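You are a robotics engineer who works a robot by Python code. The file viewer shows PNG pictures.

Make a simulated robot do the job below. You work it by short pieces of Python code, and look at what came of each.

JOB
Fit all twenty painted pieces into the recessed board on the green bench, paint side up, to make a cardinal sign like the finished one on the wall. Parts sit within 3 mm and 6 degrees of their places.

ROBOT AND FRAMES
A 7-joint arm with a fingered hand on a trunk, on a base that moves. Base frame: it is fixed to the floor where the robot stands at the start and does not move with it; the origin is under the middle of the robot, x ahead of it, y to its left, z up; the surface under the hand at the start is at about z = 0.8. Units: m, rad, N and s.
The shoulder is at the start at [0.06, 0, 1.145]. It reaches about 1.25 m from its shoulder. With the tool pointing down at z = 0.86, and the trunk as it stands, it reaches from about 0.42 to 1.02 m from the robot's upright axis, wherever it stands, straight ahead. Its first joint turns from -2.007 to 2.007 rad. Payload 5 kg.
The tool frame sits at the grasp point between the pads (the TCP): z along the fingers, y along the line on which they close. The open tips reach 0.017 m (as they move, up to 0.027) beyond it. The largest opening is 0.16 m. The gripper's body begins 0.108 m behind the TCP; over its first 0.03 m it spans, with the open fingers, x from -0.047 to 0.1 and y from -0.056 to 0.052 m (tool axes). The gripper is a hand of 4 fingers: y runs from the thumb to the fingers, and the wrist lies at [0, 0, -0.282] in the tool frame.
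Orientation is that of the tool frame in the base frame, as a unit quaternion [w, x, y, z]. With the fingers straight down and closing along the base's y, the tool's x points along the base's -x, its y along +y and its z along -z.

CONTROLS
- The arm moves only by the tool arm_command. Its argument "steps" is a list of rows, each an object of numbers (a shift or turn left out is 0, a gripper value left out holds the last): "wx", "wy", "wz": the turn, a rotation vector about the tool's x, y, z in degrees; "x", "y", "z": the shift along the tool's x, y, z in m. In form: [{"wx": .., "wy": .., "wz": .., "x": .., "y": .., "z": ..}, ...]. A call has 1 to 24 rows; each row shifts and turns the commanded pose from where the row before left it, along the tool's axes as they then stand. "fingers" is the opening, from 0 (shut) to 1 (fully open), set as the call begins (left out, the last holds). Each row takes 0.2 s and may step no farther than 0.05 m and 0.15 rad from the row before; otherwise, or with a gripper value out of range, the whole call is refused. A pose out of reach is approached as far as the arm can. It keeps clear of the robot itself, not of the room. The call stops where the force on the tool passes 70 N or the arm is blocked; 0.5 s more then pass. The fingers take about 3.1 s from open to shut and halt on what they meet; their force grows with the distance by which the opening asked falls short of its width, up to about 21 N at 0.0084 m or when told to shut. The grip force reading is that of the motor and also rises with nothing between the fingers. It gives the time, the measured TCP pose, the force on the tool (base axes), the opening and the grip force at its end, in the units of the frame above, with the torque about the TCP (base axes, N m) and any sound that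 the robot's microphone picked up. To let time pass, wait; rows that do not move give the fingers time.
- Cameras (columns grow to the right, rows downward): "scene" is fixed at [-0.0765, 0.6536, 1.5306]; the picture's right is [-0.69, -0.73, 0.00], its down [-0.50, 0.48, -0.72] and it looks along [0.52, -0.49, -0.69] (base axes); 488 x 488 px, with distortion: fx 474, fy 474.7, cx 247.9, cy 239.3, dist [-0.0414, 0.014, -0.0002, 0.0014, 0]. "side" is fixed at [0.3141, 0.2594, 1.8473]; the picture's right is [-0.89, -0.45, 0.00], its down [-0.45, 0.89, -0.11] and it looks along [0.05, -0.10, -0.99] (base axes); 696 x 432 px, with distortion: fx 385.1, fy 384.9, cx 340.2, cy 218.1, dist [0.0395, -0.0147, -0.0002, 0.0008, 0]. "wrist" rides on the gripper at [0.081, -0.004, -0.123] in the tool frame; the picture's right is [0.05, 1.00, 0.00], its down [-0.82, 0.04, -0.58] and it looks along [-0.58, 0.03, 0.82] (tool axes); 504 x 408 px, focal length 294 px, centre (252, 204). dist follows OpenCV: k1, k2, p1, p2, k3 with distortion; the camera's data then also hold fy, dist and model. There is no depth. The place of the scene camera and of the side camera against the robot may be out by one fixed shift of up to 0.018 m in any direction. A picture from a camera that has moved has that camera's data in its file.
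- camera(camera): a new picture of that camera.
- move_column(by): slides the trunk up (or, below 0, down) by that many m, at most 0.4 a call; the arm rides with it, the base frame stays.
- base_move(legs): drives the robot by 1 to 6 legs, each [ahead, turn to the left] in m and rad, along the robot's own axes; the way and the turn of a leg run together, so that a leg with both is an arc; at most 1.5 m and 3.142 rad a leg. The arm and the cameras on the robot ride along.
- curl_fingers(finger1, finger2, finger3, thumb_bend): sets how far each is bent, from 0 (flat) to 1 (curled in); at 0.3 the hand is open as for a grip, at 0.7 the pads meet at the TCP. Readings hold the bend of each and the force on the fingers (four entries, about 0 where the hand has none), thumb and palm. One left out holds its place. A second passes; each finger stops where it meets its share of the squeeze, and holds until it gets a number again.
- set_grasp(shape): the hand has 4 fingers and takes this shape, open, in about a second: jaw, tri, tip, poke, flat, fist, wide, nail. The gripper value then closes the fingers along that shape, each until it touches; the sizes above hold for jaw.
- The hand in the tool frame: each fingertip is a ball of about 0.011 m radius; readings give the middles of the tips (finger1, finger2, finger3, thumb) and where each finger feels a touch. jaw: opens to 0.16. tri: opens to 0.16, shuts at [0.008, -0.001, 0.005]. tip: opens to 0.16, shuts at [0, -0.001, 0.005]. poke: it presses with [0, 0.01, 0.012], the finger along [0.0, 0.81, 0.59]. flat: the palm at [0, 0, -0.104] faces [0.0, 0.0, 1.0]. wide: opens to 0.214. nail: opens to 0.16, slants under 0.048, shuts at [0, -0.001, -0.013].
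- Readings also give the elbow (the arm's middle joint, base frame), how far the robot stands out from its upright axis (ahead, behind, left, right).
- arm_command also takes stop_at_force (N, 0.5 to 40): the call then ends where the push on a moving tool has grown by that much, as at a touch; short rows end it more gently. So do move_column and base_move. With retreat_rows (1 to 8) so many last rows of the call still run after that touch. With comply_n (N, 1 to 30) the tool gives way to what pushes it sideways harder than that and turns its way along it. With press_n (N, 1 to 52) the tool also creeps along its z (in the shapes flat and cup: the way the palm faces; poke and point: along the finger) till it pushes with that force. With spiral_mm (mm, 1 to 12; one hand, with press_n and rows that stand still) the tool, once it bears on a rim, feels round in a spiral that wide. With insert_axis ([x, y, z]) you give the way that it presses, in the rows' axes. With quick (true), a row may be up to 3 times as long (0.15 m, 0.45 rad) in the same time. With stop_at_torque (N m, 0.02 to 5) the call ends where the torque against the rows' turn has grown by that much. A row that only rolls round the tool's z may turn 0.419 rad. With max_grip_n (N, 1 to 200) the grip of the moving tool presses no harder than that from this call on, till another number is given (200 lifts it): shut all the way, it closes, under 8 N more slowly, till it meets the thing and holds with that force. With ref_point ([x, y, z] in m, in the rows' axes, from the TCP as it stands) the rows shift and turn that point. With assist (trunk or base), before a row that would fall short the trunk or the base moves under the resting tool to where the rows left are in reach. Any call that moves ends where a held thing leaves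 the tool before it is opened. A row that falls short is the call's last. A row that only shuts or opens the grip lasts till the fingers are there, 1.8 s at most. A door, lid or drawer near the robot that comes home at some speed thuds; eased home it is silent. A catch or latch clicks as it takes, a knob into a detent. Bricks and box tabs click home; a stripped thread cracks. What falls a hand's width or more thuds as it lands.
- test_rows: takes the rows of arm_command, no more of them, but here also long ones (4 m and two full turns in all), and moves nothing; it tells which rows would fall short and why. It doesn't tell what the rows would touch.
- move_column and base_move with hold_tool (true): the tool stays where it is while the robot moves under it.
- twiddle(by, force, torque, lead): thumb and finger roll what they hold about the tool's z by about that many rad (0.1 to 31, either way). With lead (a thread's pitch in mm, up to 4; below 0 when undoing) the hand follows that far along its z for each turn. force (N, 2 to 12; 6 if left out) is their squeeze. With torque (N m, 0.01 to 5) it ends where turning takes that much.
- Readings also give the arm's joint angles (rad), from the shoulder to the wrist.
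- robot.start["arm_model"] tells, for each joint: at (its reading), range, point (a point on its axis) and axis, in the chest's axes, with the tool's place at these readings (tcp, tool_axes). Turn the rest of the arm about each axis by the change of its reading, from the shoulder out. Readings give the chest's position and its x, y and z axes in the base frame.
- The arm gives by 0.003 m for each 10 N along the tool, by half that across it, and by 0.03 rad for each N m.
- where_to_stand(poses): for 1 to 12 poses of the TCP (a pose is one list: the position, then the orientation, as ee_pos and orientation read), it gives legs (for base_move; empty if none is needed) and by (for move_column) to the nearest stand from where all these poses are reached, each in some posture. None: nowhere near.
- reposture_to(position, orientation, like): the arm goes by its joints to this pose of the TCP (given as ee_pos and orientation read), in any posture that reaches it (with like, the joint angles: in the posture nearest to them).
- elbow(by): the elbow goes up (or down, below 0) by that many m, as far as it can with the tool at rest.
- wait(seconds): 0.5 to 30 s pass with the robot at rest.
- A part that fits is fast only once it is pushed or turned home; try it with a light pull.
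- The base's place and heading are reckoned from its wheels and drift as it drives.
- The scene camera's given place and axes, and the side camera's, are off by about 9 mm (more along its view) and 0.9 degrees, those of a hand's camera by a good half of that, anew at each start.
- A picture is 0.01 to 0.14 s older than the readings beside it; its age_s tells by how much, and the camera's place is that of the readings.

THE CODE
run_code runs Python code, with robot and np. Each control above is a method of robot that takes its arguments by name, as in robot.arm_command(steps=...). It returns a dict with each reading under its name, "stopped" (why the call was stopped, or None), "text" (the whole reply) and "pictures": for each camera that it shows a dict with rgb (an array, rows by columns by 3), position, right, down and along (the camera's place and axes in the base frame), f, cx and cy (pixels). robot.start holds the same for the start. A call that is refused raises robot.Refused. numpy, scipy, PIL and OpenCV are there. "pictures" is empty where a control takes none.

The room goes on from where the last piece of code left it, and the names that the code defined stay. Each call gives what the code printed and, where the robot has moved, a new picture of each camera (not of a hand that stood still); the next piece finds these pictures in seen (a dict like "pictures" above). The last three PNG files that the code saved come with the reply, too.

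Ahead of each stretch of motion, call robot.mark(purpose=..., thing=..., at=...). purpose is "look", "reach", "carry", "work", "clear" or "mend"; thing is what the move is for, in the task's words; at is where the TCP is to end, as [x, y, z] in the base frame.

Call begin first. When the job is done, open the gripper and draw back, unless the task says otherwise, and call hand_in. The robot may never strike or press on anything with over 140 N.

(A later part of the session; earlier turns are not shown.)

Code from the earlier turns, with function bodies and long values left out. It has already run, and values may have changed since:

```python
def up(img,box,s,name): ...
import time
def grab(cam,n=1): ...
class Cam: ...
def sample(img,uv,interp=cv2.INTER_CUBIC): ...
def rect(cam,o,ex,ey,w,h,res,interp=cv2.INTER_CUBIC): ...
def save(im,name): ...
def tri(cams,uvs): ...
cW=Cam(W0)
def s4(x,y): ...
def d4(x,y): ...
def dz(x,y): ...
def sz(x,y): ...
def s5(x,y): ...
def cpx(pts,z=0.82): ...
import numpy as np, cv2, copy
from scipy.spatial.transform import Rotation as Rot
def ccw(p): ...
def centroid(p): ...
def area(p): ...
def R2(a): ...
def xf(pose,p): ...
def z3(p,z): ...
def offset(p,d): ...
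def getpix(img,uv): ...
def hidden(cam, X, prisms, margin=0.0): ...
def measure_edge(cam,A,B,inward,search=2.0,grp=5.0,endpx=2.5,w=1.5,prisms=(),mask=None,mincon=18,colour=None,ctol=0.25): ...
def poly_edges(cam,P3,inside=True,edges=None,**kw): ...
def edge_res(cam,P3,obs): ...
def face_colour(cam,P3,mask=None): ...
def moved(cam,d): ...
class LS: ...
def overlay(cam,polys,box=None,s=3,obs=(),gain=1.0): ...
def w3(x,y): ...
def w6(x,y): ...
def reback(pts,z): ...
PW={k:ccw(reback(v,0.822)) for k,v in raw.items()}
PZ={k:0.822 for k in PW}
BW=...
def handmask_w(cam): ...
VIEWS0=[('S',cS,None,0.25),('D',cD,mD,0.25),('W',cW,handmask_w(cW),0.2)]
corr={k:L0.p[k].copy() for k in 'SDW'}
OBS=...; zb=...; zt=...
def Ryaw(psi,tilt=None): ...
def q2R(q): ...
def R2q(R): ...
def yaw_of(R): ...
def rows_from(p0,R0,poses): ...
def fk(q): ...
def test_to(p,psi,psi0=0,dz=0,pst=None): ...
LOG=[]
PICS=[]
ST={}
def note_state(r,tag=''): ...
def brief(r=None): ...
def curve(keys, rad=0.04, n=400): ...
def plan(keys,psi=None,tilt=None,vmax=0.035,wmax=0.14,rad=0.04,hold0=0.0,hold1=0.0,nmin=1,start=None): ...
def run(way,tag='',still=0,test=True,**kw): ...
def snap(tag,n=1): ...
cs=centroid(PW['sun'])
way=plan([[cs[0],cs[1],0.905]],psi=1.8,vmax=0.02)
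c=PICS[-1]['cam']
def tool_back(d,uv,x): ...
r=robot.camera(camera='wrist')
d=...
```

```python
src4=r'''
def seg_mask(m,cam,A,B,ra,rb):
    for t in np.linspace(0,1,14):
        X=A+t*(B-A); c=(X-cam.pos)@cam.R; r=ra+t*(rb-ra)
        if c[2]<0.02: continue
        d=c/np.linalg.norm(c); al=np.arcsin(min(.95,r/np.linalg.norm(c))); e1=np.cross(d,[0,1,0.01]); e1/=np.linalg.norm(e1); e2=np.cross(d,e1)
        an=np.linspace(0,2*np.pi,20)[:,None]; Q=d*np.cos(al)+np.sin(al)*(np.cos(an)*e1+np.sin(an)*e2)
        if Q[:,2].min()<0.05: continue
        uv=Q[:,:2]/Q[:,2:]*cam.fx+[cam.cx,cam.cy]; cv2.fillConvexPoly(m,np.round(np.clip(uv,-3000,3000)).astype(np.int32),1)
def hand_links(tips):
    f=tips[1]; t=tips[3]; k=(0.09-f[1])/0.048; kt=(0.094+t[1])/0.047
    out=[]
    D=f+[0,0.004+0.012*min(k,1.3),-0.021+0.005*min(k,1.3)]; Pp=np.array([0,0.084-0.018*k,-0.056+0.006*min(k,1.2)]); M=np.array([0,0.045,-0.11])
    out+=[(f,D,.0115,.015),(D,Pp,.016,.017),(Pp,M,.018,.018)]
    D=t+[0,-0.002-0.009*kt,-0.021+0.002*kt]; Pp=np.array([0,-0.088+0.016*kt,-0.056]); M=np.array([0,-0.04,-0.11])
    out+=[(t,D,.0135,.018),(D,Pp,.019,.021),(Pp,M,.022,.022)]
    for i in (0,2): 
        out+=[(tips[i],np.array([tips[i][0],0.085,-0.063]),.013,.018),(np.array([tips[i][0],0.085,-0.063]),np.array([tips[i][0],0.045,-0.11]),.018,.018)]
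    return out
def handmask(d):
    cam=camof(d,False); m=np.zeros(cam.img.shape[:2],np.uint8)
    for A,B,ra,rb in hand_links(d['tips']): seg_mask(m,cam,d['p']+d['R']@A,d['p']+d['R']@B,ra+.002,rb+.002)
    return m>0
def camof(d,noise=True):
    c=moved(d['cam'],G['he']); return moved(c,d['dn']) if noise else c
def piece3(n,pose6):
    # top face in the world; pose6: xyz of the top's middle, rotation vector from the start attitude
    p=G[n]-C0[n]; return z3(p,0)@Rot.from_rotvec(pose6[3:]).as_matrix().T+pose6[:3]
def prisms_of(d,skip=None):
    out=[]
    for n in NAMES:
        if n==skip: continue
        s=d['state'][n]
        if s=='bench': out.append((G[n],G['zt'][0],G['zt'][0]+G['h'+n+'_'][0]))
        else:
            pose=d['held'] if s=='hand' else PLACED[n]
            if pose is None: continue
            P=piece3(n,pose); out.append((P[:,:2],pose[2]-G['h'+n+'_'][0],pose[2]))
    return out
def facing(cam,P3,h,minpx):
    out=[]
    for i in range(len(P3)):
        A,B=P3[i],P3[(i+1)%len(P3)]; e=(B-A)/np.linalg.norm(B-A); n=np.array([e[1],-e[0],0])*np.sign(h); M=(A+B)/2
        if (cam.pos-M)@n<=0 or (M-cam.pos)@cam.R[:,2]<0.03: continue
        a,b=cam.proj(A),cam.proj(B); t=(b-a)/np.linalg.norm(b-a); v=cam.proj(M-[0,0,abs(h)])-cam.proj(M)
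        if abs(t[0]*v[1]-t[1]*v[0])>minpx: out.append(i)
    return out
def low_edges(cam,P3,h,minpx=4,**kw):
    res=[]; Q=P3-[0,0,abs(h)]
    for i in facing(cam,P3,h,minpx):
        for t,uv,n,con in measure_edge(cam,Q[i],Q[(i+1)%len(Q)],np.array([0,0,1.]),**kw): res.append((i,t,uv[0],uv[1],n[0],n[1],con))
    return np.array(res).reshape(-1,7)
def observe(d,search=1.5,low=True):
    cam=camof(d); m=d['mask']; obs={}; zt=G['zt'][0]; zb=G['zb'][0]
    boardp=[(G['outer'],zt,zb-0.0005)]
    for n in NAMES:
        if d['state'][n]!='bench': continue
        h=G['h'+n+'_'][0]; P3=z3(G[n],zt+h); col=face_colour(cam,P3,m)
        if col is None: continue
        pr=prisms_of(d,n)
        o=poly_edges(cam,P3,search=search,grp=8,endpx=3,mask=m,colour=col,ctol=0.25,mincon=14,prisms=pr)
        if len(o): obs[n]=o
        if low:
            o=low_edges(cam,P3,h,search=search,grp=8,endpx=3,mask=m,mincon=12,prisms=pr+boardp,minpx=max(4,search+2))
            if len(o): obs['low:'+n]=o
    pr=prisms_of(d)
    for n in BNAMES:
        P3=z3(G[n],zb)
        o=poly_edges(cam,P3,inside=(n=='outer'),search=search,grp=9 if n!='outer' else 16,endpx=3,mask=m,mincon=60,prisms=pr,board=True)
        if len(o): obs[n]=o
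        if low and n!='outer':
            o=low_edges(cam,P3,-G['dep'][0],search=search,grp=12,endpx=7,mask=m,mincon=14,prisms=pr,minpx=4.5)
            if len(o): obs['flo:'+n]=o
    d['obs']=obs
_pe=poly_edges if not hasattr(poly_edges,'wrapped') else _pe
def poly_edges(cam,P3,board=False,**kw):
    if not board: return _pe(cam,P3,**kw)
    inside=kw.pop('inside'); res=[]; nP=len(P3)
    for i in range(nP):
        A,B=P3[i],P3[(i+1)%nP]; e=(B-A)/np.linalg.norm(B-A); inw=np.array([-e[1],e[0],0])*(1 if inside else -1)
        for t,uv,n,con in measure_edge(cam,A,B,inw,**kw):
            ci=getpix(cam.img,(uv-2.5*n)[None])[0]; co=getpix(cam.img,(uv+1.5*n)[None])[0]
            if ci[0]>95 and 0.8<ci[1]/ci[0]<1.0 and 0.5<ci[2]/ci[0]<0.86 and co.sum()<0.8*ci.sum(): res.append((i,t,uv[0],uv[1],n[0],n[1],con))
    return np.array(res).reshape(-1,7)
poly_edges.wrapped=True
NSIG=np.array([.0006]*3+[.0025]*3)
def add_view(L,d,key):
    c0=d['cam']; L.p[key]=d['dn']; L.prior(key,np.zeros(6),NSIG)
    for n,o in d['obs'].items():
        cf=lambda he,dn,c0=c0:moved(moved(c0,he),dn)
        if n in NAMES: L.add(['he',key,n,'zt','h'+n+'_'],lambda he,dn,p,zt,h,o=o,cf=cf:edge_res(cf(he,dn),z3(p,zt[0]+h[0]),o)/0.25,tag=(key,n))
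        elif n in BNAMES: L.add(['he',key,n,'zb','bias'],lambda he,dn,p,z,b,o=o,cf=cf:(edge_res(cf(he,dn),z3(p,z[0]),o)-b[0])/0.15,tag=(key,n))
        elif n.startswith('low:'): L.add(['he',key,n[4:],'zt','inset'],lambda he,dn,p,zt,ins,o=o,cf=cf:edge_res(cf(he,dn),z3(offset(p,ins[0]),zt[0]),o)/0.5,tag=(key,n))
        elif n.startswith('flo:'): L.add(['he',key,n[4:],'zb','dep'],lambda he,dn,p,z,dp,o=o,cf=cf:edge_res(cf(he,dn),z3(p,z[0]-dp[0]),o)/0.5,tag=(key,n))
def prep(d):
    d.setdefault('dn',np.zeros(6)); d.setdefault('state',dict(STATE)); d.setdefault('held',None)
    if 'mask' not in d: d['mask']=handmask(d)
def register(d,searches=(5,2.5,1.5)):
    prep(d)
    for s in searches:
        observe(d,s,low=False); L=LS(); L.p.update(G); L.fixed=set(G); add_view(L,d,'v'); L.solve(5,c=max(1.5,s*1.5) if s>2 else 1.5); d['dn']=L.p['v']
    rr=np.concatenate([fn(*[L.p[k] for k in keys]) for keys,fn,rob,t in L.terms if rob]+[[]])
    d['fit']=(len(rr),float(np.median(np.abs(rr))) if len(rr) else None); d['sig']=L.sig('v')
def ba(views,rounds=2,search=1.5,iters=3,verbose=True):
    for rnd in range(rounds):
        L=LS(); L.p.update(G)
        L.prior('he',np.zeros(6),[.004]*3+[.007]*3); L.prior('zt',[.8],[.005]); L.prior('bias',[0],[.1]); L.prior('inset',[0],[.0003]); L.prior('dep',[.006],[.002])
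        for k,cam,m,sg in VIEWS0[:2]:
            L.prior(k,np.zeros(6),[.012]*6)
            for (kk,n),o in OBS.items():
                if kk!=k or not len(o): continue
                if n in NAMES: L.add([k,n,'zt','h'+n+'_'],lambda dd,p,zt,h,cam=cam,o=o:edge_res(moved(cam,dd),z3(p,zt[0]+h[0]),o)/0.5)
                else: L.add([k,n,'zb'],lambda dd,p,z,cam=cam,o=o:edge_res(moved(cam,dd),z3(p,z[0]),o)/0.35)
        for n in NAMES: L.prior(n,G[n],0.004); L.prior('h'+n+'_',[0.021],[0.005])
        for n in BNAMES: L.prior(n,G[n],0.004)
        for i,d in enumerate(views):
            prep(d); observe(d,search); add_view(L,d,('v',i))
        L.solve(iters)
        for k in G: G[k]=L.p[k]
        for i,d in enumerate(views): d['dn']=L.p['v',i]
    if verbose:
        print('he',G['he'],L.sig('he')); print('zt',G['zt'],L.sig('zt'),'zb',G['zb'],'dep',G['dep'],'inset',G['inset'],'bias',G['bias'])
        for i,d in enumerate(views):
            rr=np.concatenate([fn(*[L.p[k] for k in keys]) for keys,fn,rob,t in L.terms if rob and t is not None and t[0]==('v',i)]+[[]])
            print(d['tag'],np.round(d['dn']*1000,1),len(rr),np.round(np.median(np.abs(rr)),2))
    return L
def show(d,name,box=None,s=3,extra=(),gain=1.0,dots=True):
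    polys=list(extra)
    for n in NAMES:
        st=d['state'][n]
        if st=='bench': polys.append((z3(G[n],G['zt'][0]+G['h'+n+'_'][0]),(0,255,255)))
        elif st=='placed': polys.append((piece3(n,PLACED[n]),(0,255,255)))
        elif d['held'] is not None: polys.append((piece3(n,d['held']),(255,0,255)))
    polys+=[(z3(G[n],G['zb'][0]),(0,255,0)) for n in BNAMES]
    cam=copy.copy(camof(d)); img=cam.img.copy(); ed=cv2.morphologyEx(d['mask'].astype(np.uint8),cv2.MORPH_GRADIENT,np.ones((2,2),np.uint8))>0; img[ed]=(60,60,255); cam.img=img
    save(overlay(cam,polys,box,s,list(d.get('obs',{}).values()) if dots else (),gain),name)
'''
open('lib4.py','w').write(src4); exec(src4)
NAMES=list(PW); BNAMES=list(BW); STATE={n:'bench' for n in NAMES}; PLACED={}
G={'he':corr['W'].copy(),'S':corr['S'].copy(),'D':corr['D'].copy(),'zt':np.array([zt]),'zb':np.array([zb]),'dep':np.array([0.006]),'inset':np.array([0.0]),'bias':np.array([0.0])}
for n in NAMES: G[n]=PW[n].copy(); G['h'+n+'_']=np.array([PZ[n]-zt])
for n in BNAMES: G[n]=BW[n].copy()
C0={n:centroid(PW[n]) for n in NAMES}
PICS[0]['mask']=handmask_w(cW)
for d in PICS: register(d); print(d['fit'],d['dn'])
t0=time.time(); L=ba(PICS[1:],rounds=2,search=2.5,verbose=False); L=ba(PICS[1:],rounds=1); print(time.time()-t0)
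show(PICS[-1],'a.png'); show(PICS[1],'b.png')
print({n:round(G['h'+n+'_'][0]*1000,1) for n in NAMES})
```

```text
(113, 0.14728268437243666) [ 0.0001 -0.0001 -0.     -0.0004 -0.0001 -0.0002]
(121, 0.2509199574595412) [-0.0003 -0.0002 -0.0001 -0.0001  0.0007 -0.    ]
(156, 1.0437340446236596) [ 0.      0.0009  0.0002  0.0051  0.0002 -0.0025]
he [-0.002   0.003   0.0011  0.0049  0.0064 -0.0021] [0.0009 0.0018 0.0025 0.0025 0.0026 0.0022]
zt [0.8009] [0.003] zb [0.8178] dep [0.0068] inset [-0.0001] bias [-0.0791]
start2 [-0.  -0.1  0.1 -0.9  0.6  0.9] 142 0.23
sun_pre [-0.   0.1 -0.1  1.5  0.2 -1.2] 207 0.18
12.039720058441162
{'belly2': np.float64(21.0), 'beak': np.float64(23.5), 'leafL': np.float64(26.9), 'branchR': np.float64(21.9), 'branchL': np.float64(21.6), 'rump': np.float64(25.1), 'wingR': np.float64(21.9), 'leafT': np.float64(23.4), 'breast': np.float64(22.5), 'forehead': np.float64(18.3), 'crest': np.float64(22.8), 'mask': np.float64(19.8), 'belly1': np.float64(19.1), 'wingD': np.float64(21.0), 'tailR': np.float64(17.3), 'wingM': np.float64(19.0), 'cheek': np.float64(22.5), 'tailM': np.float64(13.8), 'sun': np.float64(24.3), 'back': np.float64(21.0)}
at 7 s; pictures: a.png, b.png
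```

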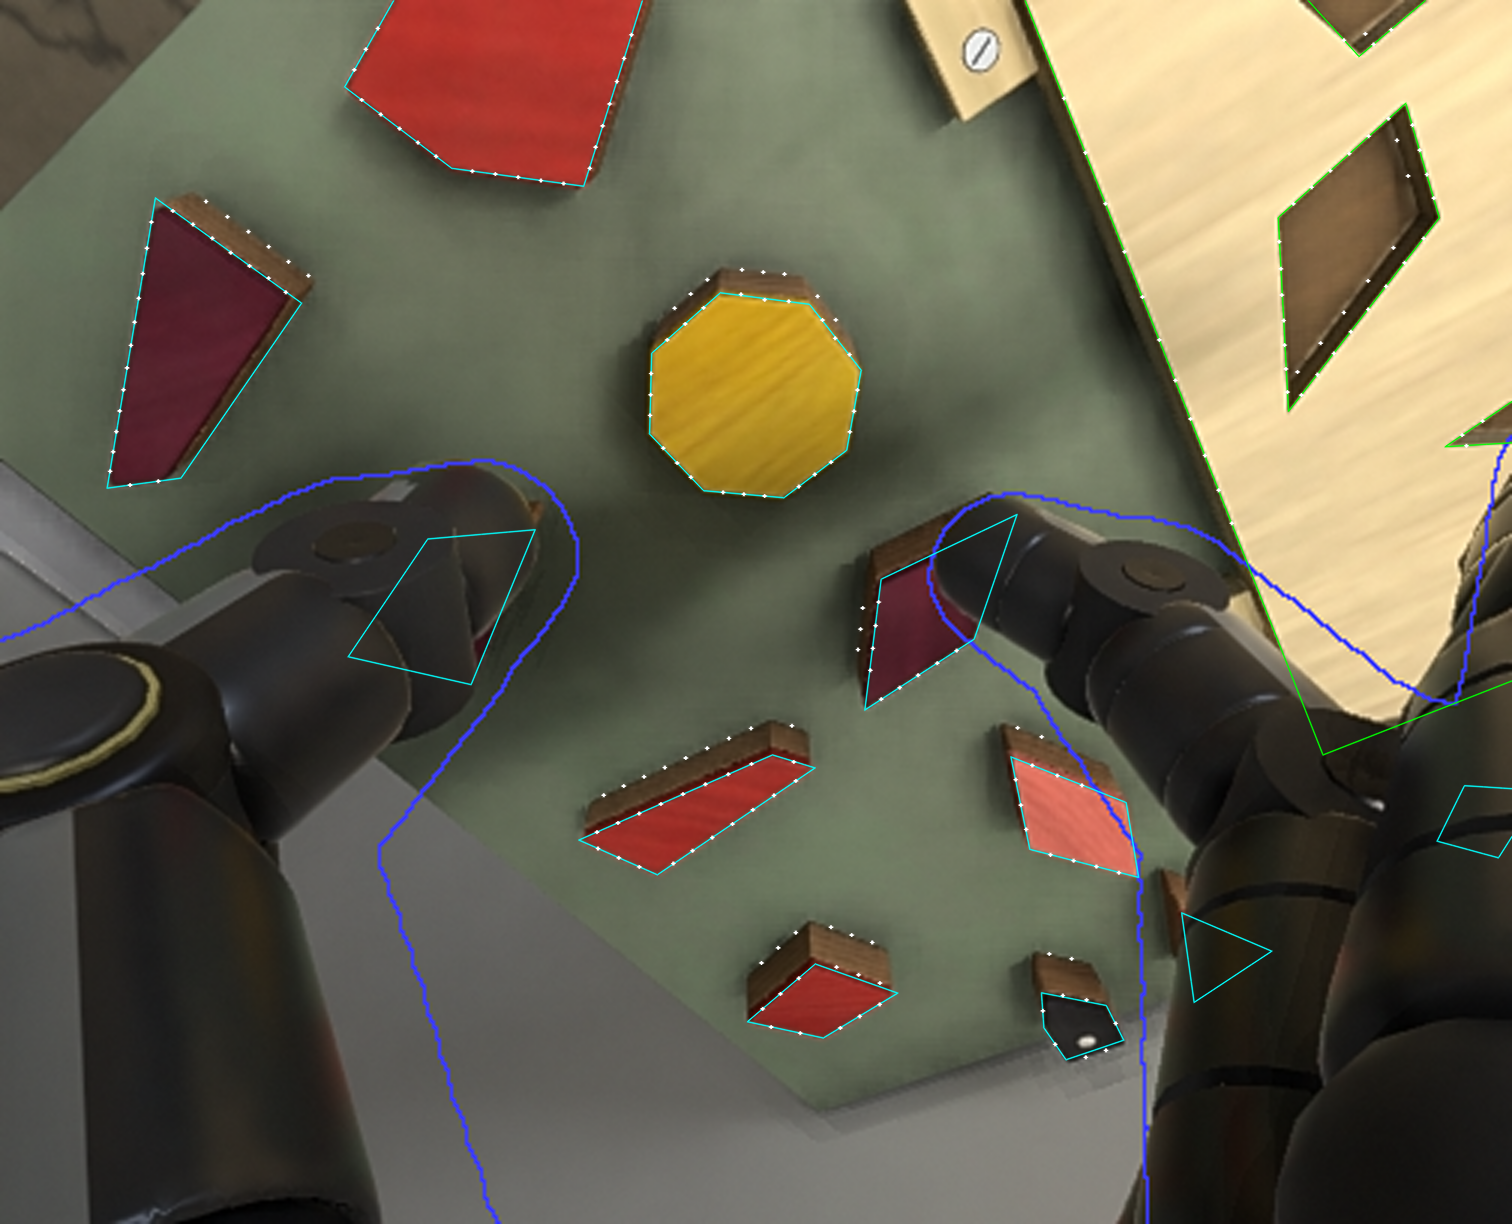

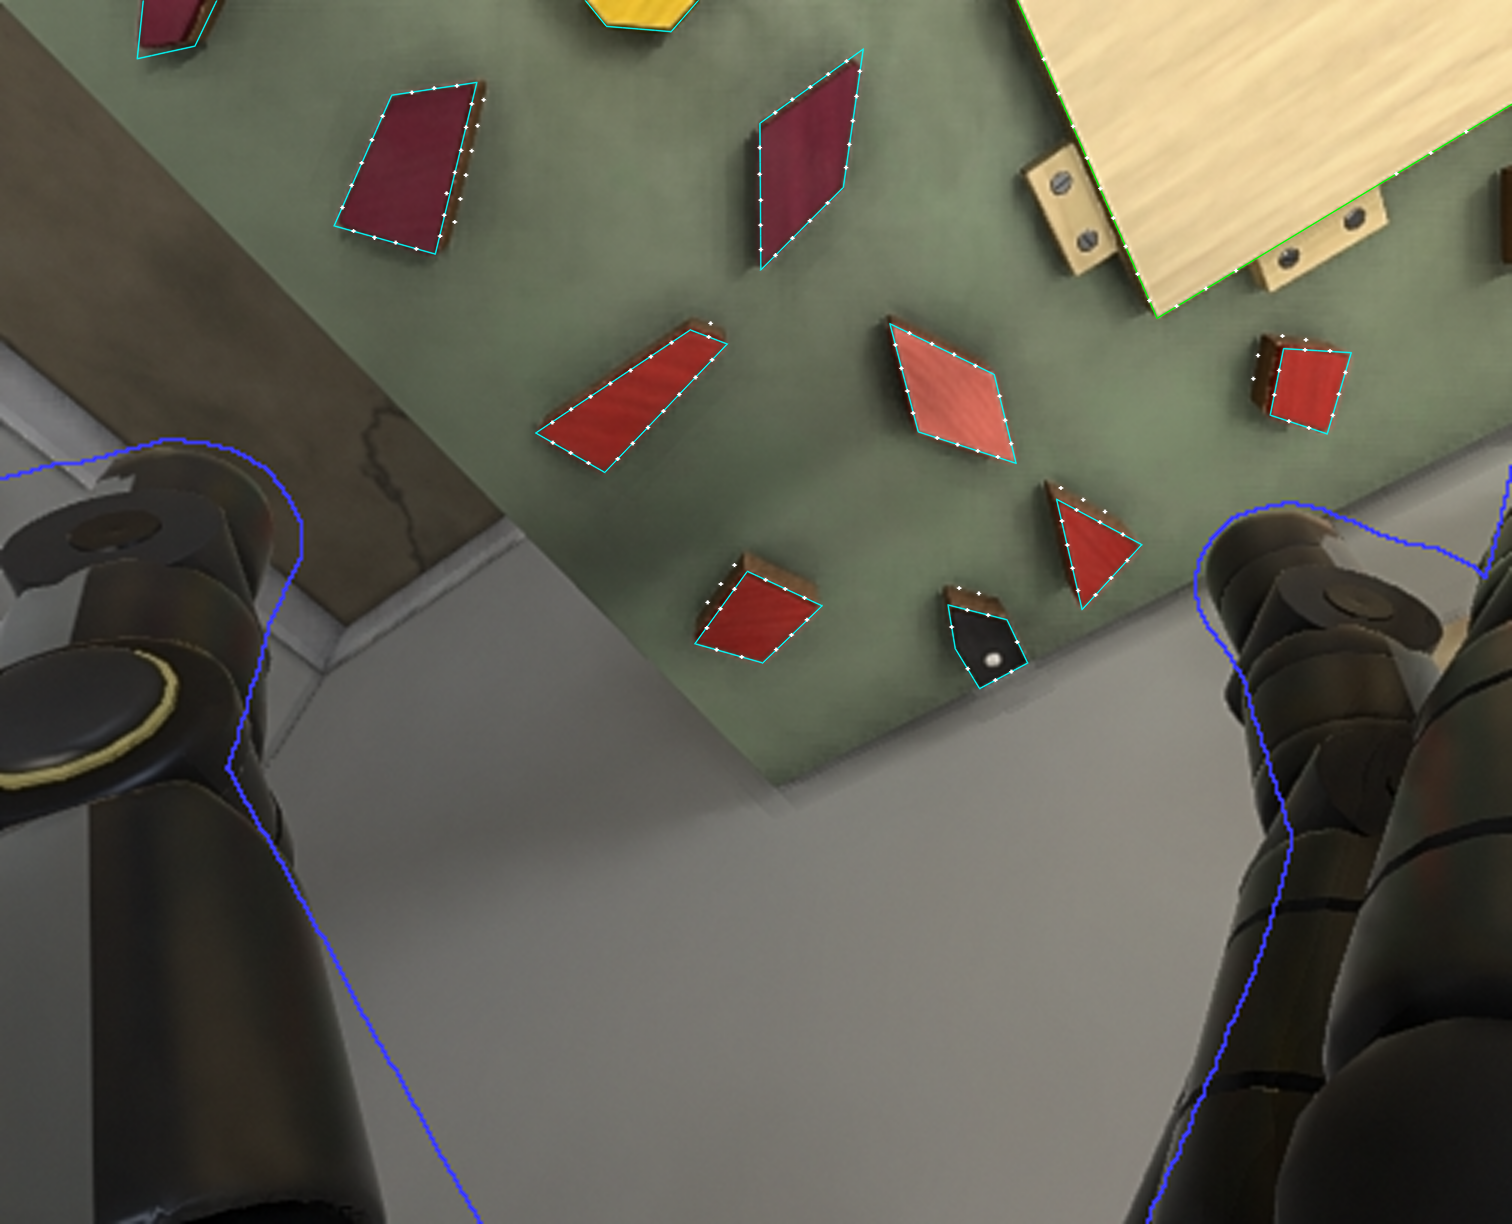

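```python
cs=centroid(G['sun']); e=np.roll(G['sun'],-1,0)-G['sun']; an=np.degrees(np.arctan2(e[:,1],e[:,0])); print(cs,np.round(an,1),np.round(np.linalg.norm(e,axis=1)*1000,2))
psi=float(np.mean((an+22.5)%45-22.5)); print(psi)
tgt=np.r_[cs,0]+Ryaw(psi)@[0,0.002,0]-[-0.0005,0.001,0]
way=plan([[tgt[0],tgt[1],0.86],[tgt[0],tgt[1],0.829]],psi=psi,vmax=0.02,hold1=0.03)
r=run(way,'sun down'); brief()
way=[(np.array([tgt[0],tgt[1],0.829-0.001*(i+1)]),psi,np.zeros(3)) for i in range(15)]
r=run(way,'sun touch',stop_at_force=2.0); brief(); print(r['text'])
```

```text
[0.5442 0.0061] [  89.3  135.6  178.9 -135.   -92.1  -44.9   -0.2   44.6] [20.66 20.2  20.46 19.81 20.2  21.22 20.09 20.04]
-0.4788652314743671
t 8.9 p [0.5447, 0.0063, 0.8294] yaw -0.5 err mm [-0.1 -0.8  0.4] deg [0.12 0.23 0.02] F [1.0, 0.3, -0.2] w 0.0658 ff [0.1, 0.0, 0.0, 0.0, 0.0, 0.0] tips [-0.0006  0.0429  0.0051] [-0.0003 -0.0458  0.0037] q7 -1.047  
t 11.9 p [0.5456, 0.0067, 0.8189] yaw -0.3 err mm [ 0.8 -0.4  4.9] deg [0.   0.23 0.14] F [-0.1, -0.1, 1.4] w 0.0659 ff [0.1, 0.4, 0.0, 0.1, 0.7, 0.0] tips [-0.0006  0.0429  0.0051] [-0.0003 -0.0458  0.0037] q7 -1.044 STOP: stopped in row 13: the force on the tool changed by as much as was asked; the commanded pose now lies on the row's line, as far along as the tool got
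    touch [None, [-0.0028, 0.0431, 0.0189], None, [-0.0044, -0.0528, 0.0177]]
t: 11.9
ee_pos: [0.5456, 0.0067, 0.8189]
orientation: [-0.002, 0.003, 1.0, 0.0]
ft_force: [-0.1, -0.1, 1.4]
wrist_torque: [-0.01, -0.01, 0.02]
grip_width: 0.0659
gripper_force: 0.0
shape: tip
bend: [0.02, 0.54, 0.02, 0.54]
finger forces: [0.1, 0.4, 0.0, 0.1, 0.7, 0.0]
fingertips: [[0.0308, 0.1238, -0.0145], [-0.0006, 0.0429, 0.0051], [-0.0299, 0.1248, -0.0152], [-0.0003, -0.0458, 0.0037]]
touch: [-, [-0.0028, 0.0431, 0.0189], -, [-0.0044, -0.0528, 0.0177]]
joint angles: [-0.042, 1.119, -0.03, 2.077, -0.492, -0.059, -1.044]
elbow: [0.5299, 0.0192, 1.5636]
joints allow a turn about the tool's z of: [6.283, -3.142]
trunk travel left (down, up): [-0.739, 0.251]
robot x, y, heading: [0.0001, 0.001, -0.005]
stands out: [0.624, 0.31, 0.35, 0.35]
chest position: [-0.0001, 0.0, 1.3833]
chest axes: [[1.0, 0.0, -0.0001], [0.0, 1.0, -0.0001], [0.0001, 0.0001, 1.0]]
stopped in row 13: the force on the tool changed by as much as was asked; the commanded pose now lies on the row's line, as far along as the tool got
at 12 s; pictures: scene, wrist, side
```

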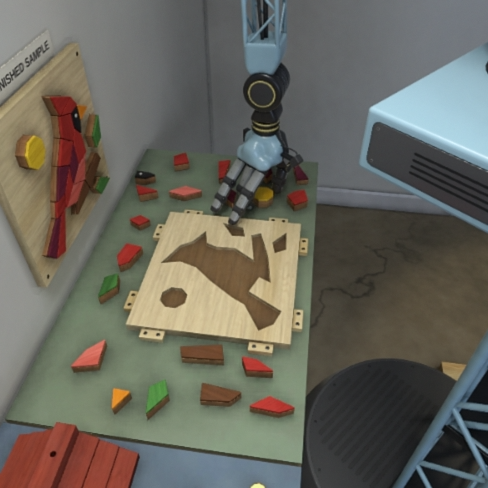

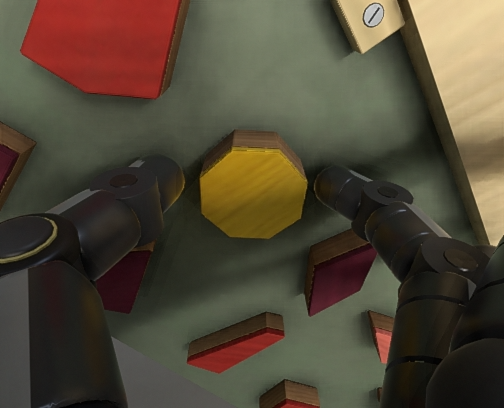

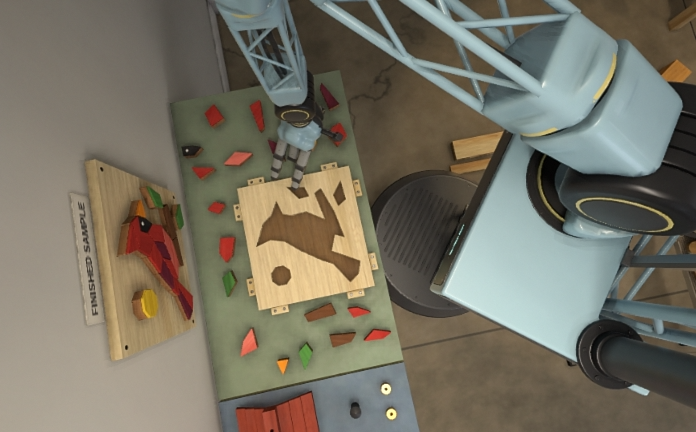

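```python
ST['cp'][2]=0.8186
d=snap('sun_touch',2); register(d); print(d['fit'],d['dn'])
r=run(plan([ST['cp']+[0,0,0.0065]]),'sun up'); brief()
r=robot.arm_command(steps=[dict(x=0.0)],fingers=0.0,max_grip_n=8); note_state(r,'close'); brief(); print(r['text'])
d=snap('sun_grip',2)
save(overlay(d['cam'],[],(100,80,420,300),4),'a.png')
```

```text
(117, 0.5008672490463779) [-0.0006 -0.0009  0.0012  0.0006 -0.0004 -0.0004]
t 12.5 p [0.543, 0.0065, 0.8259] yaw -0.3 err mm [-1.8 -0.6  0.8] deg [0.   0.23 0.14] F [0.4, -0.1, -1.0] w 0.0659 ff [0.1, 0.1, 0.1, 0.0, 0.0, 0.1] tips [-0.0006  0.0429  0.0051] [-0.0003 -0.0458  0.0037] q7 -1.045  
t 14.2 p [0.5441, 0.0064, 0.8238] yaw -0.3 err mm [-0.7 -0.7 -1.3] deg [0.12 0.23 0.14] F [-0.7, 0.4, -0.2] w 0.0458 ff [0.1, 6.5, 0.0, 0.0, 6.5, 0.0] tips [0.0001 0.0317 0.0064] [ 0.0003 -0.0346  0.0042] q7 -1.045  
    touch [None, [-0.0001, 0.0236, 0.0064], None, [-0.0001, -0.0257, 0.0046]]
t: 14.2
ee_pos: [0.5441, 0.0064, 0.8238]
orientation: [-0.002, 0.003, 1.0, 0.001]
ft_force: [-0.7, 0.4, -0.2]
mean force: [0.03, -0.09, 0.03]
wrist_torque: [0.02, 0.0, 0.0]
grip_width: 0.0458
gripper_force: 7.9
shape: tip
bend: [0.11, 0.59, 0.11, 0.58]
finger forces: [0.1, 6.5, 0.0, 0.0, 6.5, 0.0]
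fingertips: [[0.0299, 0.1141, -0.0062], [0.0001, 0.0317, 0.0064], [-0.0301, 0.1141, -0.0059], [0.0003, -0.0346, 0.0042]]
touch: [-, [-0.0001, 0.0236, 0.0064], -, [-0.0001, -0.0257, 0.0046]]
joint angles: [-0.037, 1.107, -0.026, 2.086, -0.494, -0.054, -1.045]
elbow: [0.5246, 0.0126, 1.5667]
joints allow a turn about the tool's z of: [6.283, -3.142]
trunk travel left (down, up): [-0.739, 0.251]
robot x, y, heading: [0.0001, 0.001, -0.005]
stands out: [0.622, 0.31, 0.35, 0.35]
chest position: [-0.0, 0.0, 1.3834]
chest axes: [[1.0, 0.0, -0.0001], [0.0, 1.0, -0.0001], [0.0001, 0.0001, 1.0]]
at 14 s; pictures: scene, wrist, side, a.png
```

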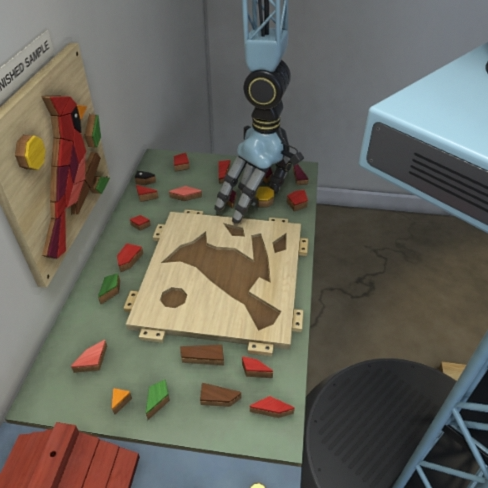

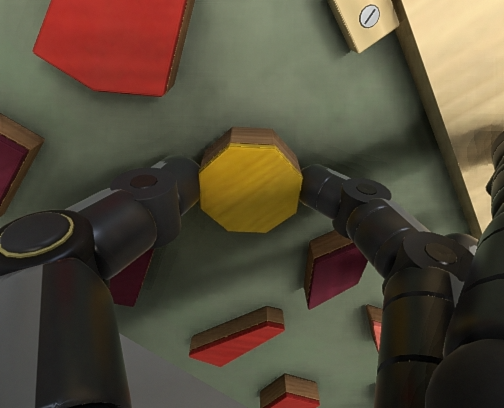

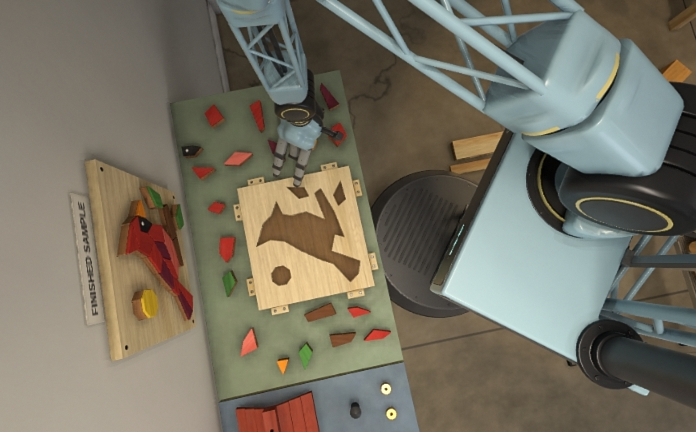

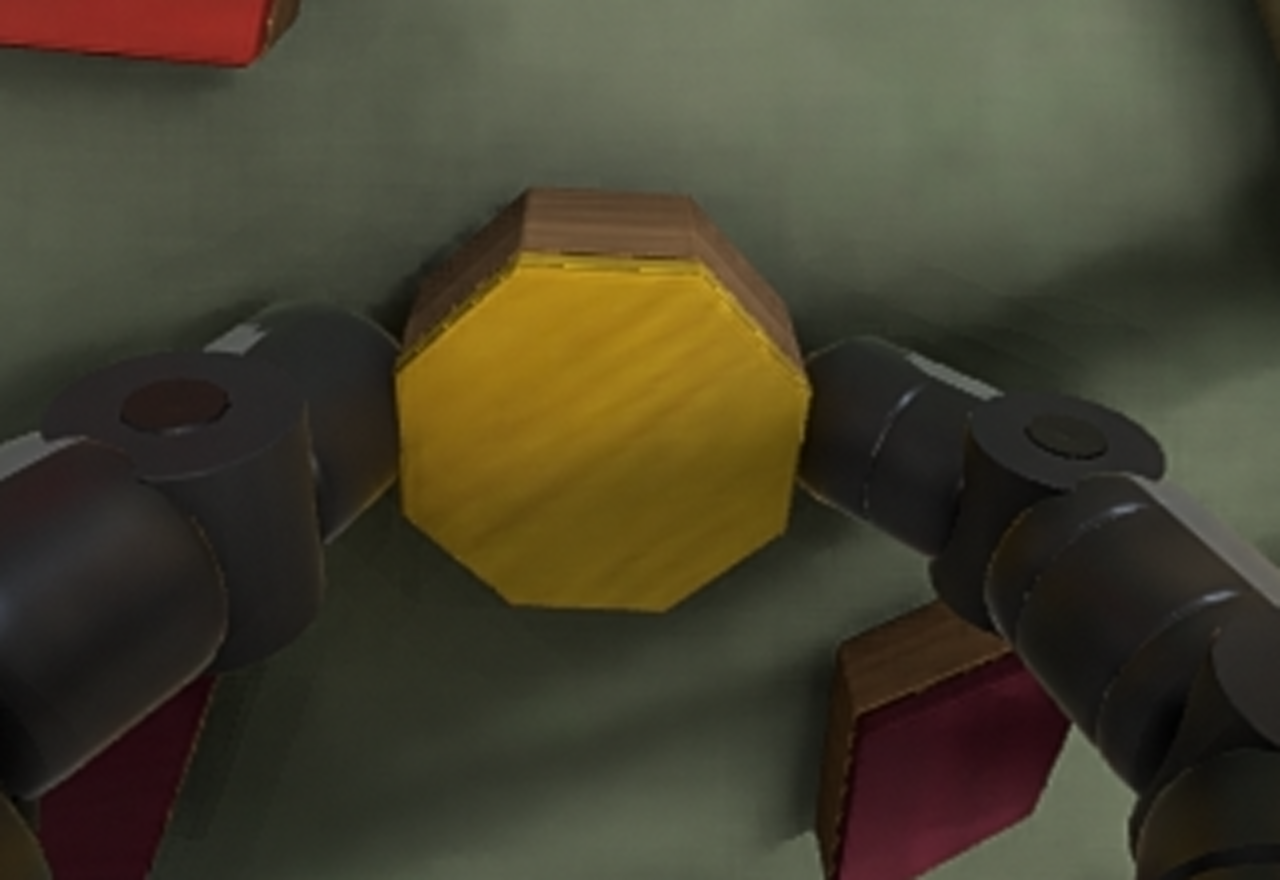

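```python
STATE['sun']='hand'; PICS[-1]['state']=dict(STATE)
hs=centroid(G['hsun'])
robot.mark(purpose='carry',thing='yellow sun piece',at=[float(hs[0]),float(hs[1]),0.836])
cp=ST['cp'].copy()
r=run(plan([[cp[0],cp[1],0.90],[0.478,0.2,0.915]],psi=-6,vmax=0.03,hold0=0.03),'carry1'); brief(); print(r['bend'])
d=snap('sun_mid',2); prep(d)
r=run(plan([[hs[0]+0.002,hs[1]-0.008,0.90],[hs[0],hs[1]+0.001,0.856]],psi=-8.5,vmax=0.03),'carry2'); brief(); print(r['bend'])
d=snap('sun_hover',2); prep(d)
save(overlay(PICS[-2]['cam'],[],None,3),'a.png'); save(overlay(PICS[-1]['cam'],[],None,3),'b.png')
```

```text
t 16.8 p [0.4766, 0.1989, 0.9157] yaw -5.5 err mm [-1.4 -1.1  0.7] deg [-0.11  0.01  0.5 ] F [-1.3, 0.9, -0.3] w 0.0458 ff [0.0, 6.6, 0.0, 0.1, 6.5, 0.1] tips [0.0001 0.0317 0.0064] [ 0.0003 -0.0346  0.0042] q7 -0.768  
    touch [None, [-0.0009, 0.024, 0.0057], None, [0.0002, -0.025, 0.0044]]
[0.24, 0.59, 0.27, 0.58]
t 18.9 p [0.4393, 0.3568, 0.8597] yaw -8.4 err mm [-0.5  0.7  3.7] deg [0.01 0.11 0.12] F [-0.4, -1.1, -0.2] w 0.0458 ff [0.0, 6.6, 0.0, 0.0, 6.5, 0.0] tips [0.0001 0.0317 0.0064] [ 0.0003 -0.0346  0.0042] q7 -0.572  
    touch [None, [0.0005, 0.0238, 0.0058], None, [-0.0005, -0.0246, 0.0039]]
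[0.24, 0.59, 0.27, 0.58]
at 19 s; pictures: scene, wrist, side, a.png, b.png
```

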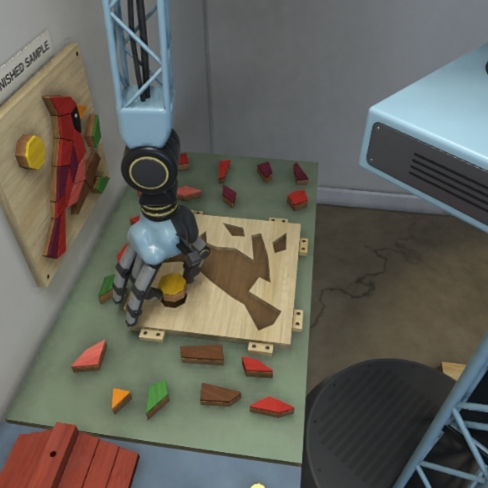

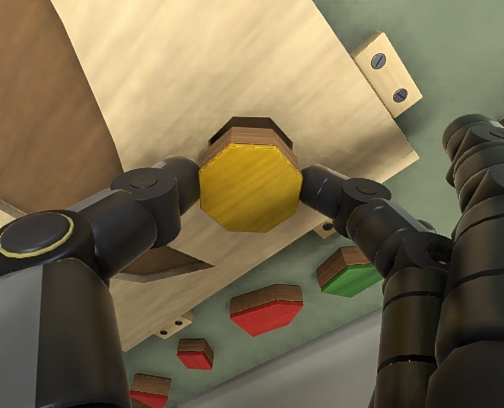

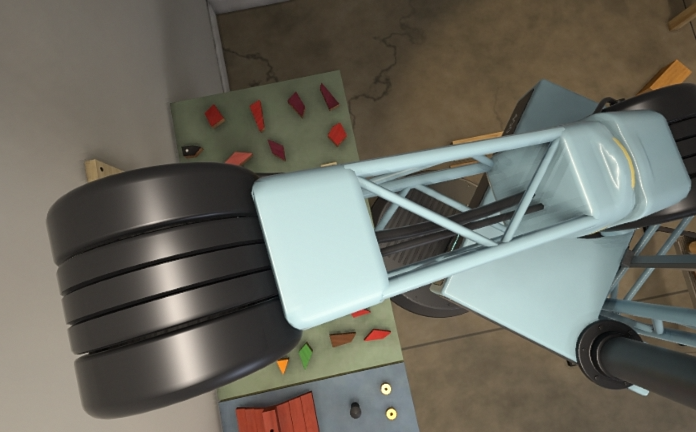

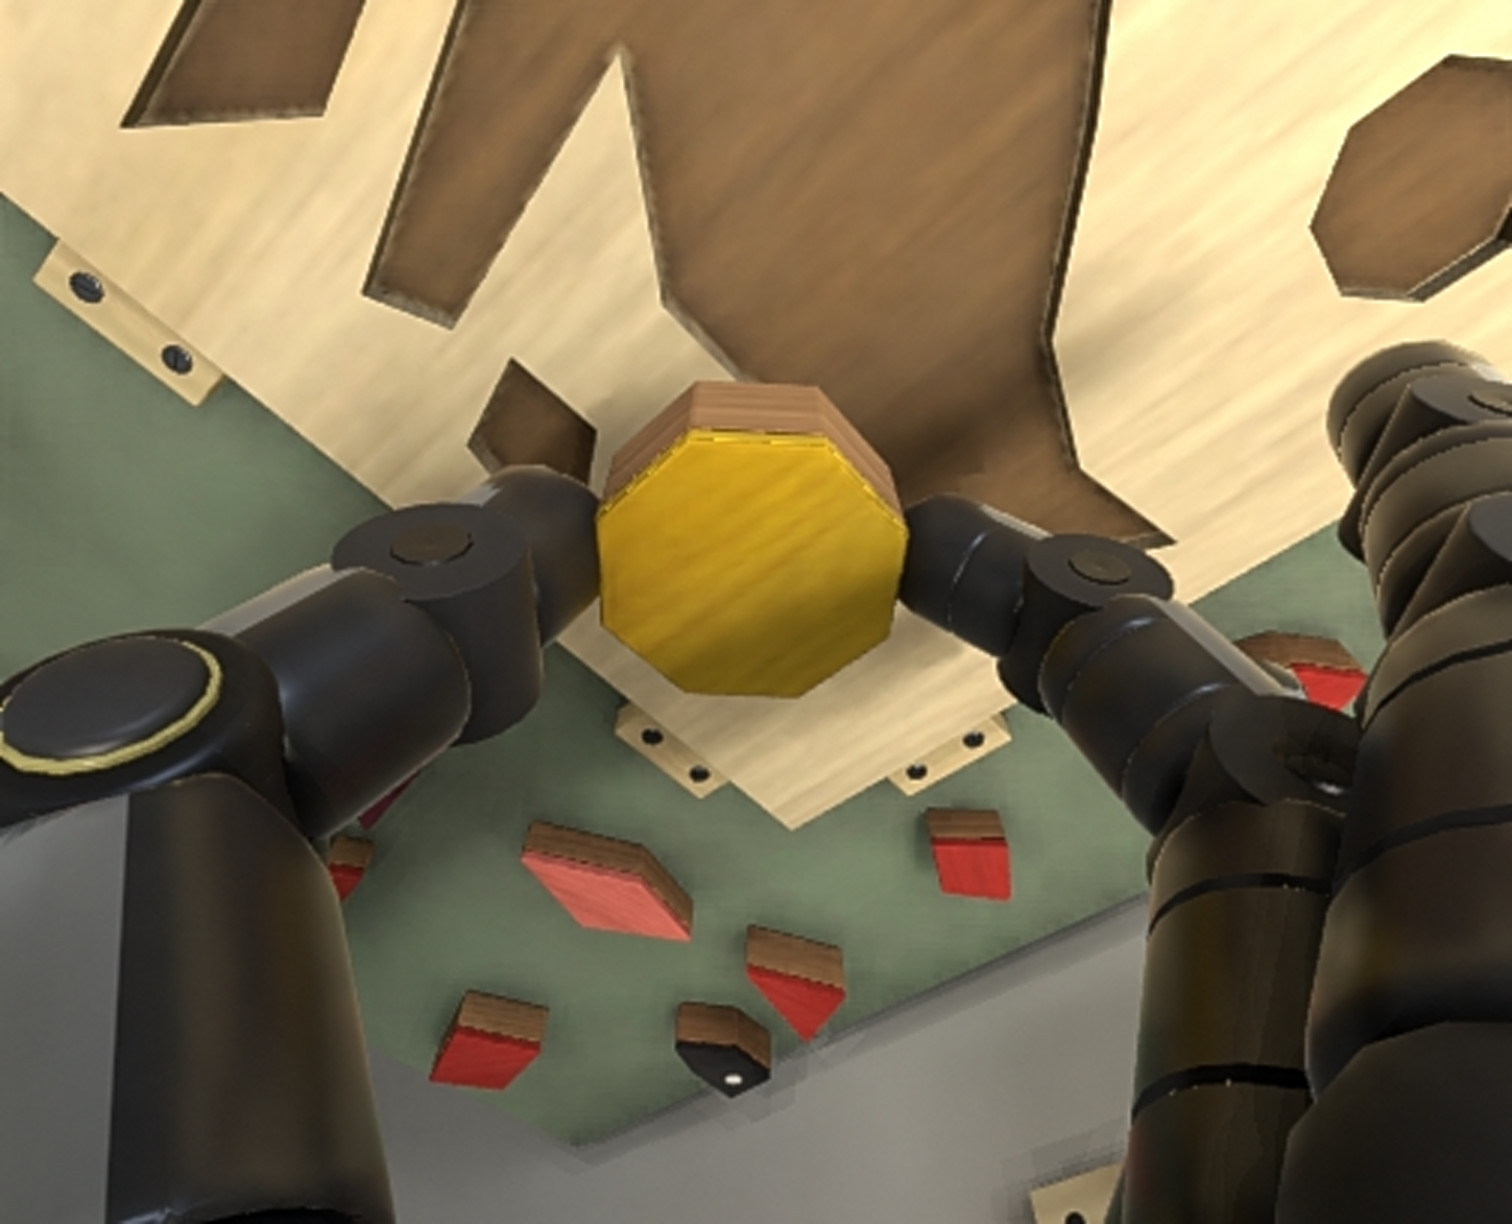

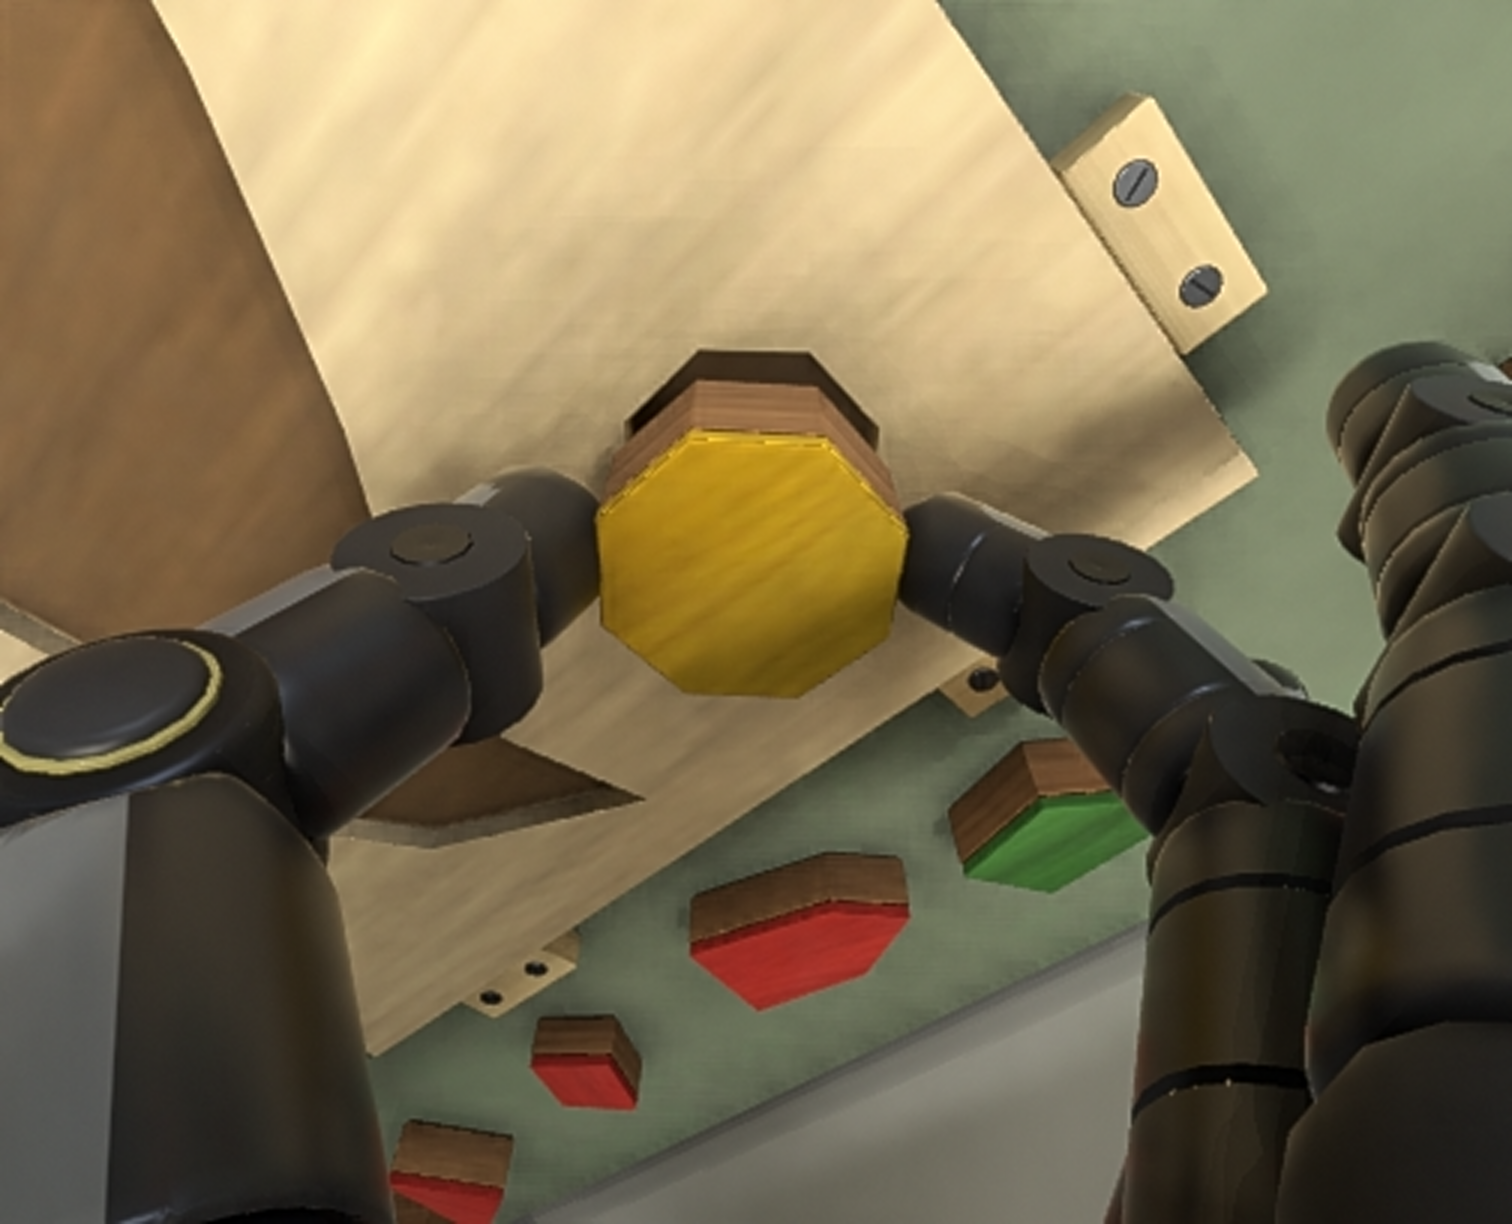

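```python
print(ST['r']['text'])
cam=PICS[-1]['cam']
# colour profiles over the near side of the held piece and a far edge
for y in range(122,152): print(y,np.round(cam.img[y,244:262].mean(0)))
print()
for y in range(226,238): print(y,np.round(cam.img[y,244:252].mean(0)))
save(overlay(cam,[],(195,110,310,240),10),'a.png')
save(overlay(cam,[],(170,240,390,375),7),'b.png')
```

```text
t: 18.9
ee_pos: [0.4393, 0.3568, 0.8597]
orientation: [-0.001, 0.073, 0.997, 0.0]
ft_force: [-0.4, -1.1, -0.2]
wrist_torque: [0.01, -0.01, -0.01]
grip_width: 0.0458
gripper_force: 8.4
shape: tip
bend: [0.24, 0.59, 0.27, 0.58]
finger forces: [0.0, 6.6, 0.0, 0.0, 6.5, 0.0]
fingertips: [[0.0305, 0.097, 0.0042], [0.0001, 0.0317, 0.0064], [-0.0302, 0.0953, 0.0036], [0.0003, -0.0346, 0.0042]]
touch: [-, [0.0005, 0.0238, 0.0058], -, [-0.0005, -0.0246, 0.0039]]
joint angles: [-0.745, 1.042, 0.009, 2.047, -0.105, 0.054, -0.572]
elbow: [0.3911, 0.3093, 1.5992]
joints allow a turn about the tool's z of: [4.887, -3.665]
trunk travel left (down, up): [-0.739, 0.251]
robot x, y, heading: [0.0001, 0.001, -0.005]
stands out: [0.507, 0.31, 0.472, 0.35]
chest position: [-0.0001, 0.0002, 1.3834]
chest axes: [[1.0, 0.0, 0.0], [0.0, 1.0, -0.0002], [0.0, 0.0002, 1.0]]
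122 [62. 47. 30.]
123 [62. 46. 30.]
124 [61. 46. 30.]
125 [61. 45. 28.]
126 [61. 42. 23.]
127 [86. 60. 36.]
128 [145. 111.  80.]
129 [144. 106.  71.]
130 [145. 106.  70.]
131 [141. 102.  65.]
132 [141. 102.  65.]
133 [151. 112.  74.]
134 [152. 111.  73.]
135 [147. 106.  67.]
136 [152. 110.  70.]
137 [164. 121.  80.]
138 [163. 120.  79.]
139 [156. 113.  72.]
140 [158. 115.  75.]
141 [154. 112.  72.]
142 [152. 110.  67.]
143 [151. 110.  57.]
144 [146. 107.  30.]
145 [197. 158.  55.]
146 [204. 163.  43.]
147 [214. 170.  42.]
148 [212. 166.  35.]
149 [205. 158.  29.]
150 [201. 156.  28.]
151 [196. 151.  26.]

226 [104.  80.  16.]
227 [104.  80.  16.]
228 [105.  81.  16.]
229 [105.  81.  17.]
230 [102.  79.  20.]
231 [100.  78.  28.]
232 [130. 109.  71.]
233 [131. 111.  78.]
234 [129. 108.  77.]
235 [126. 107.  76.]
236 [126. 106.  75.]
237 [125. 106.  75.]
at 19 s; pictures: a.png, b.png
```

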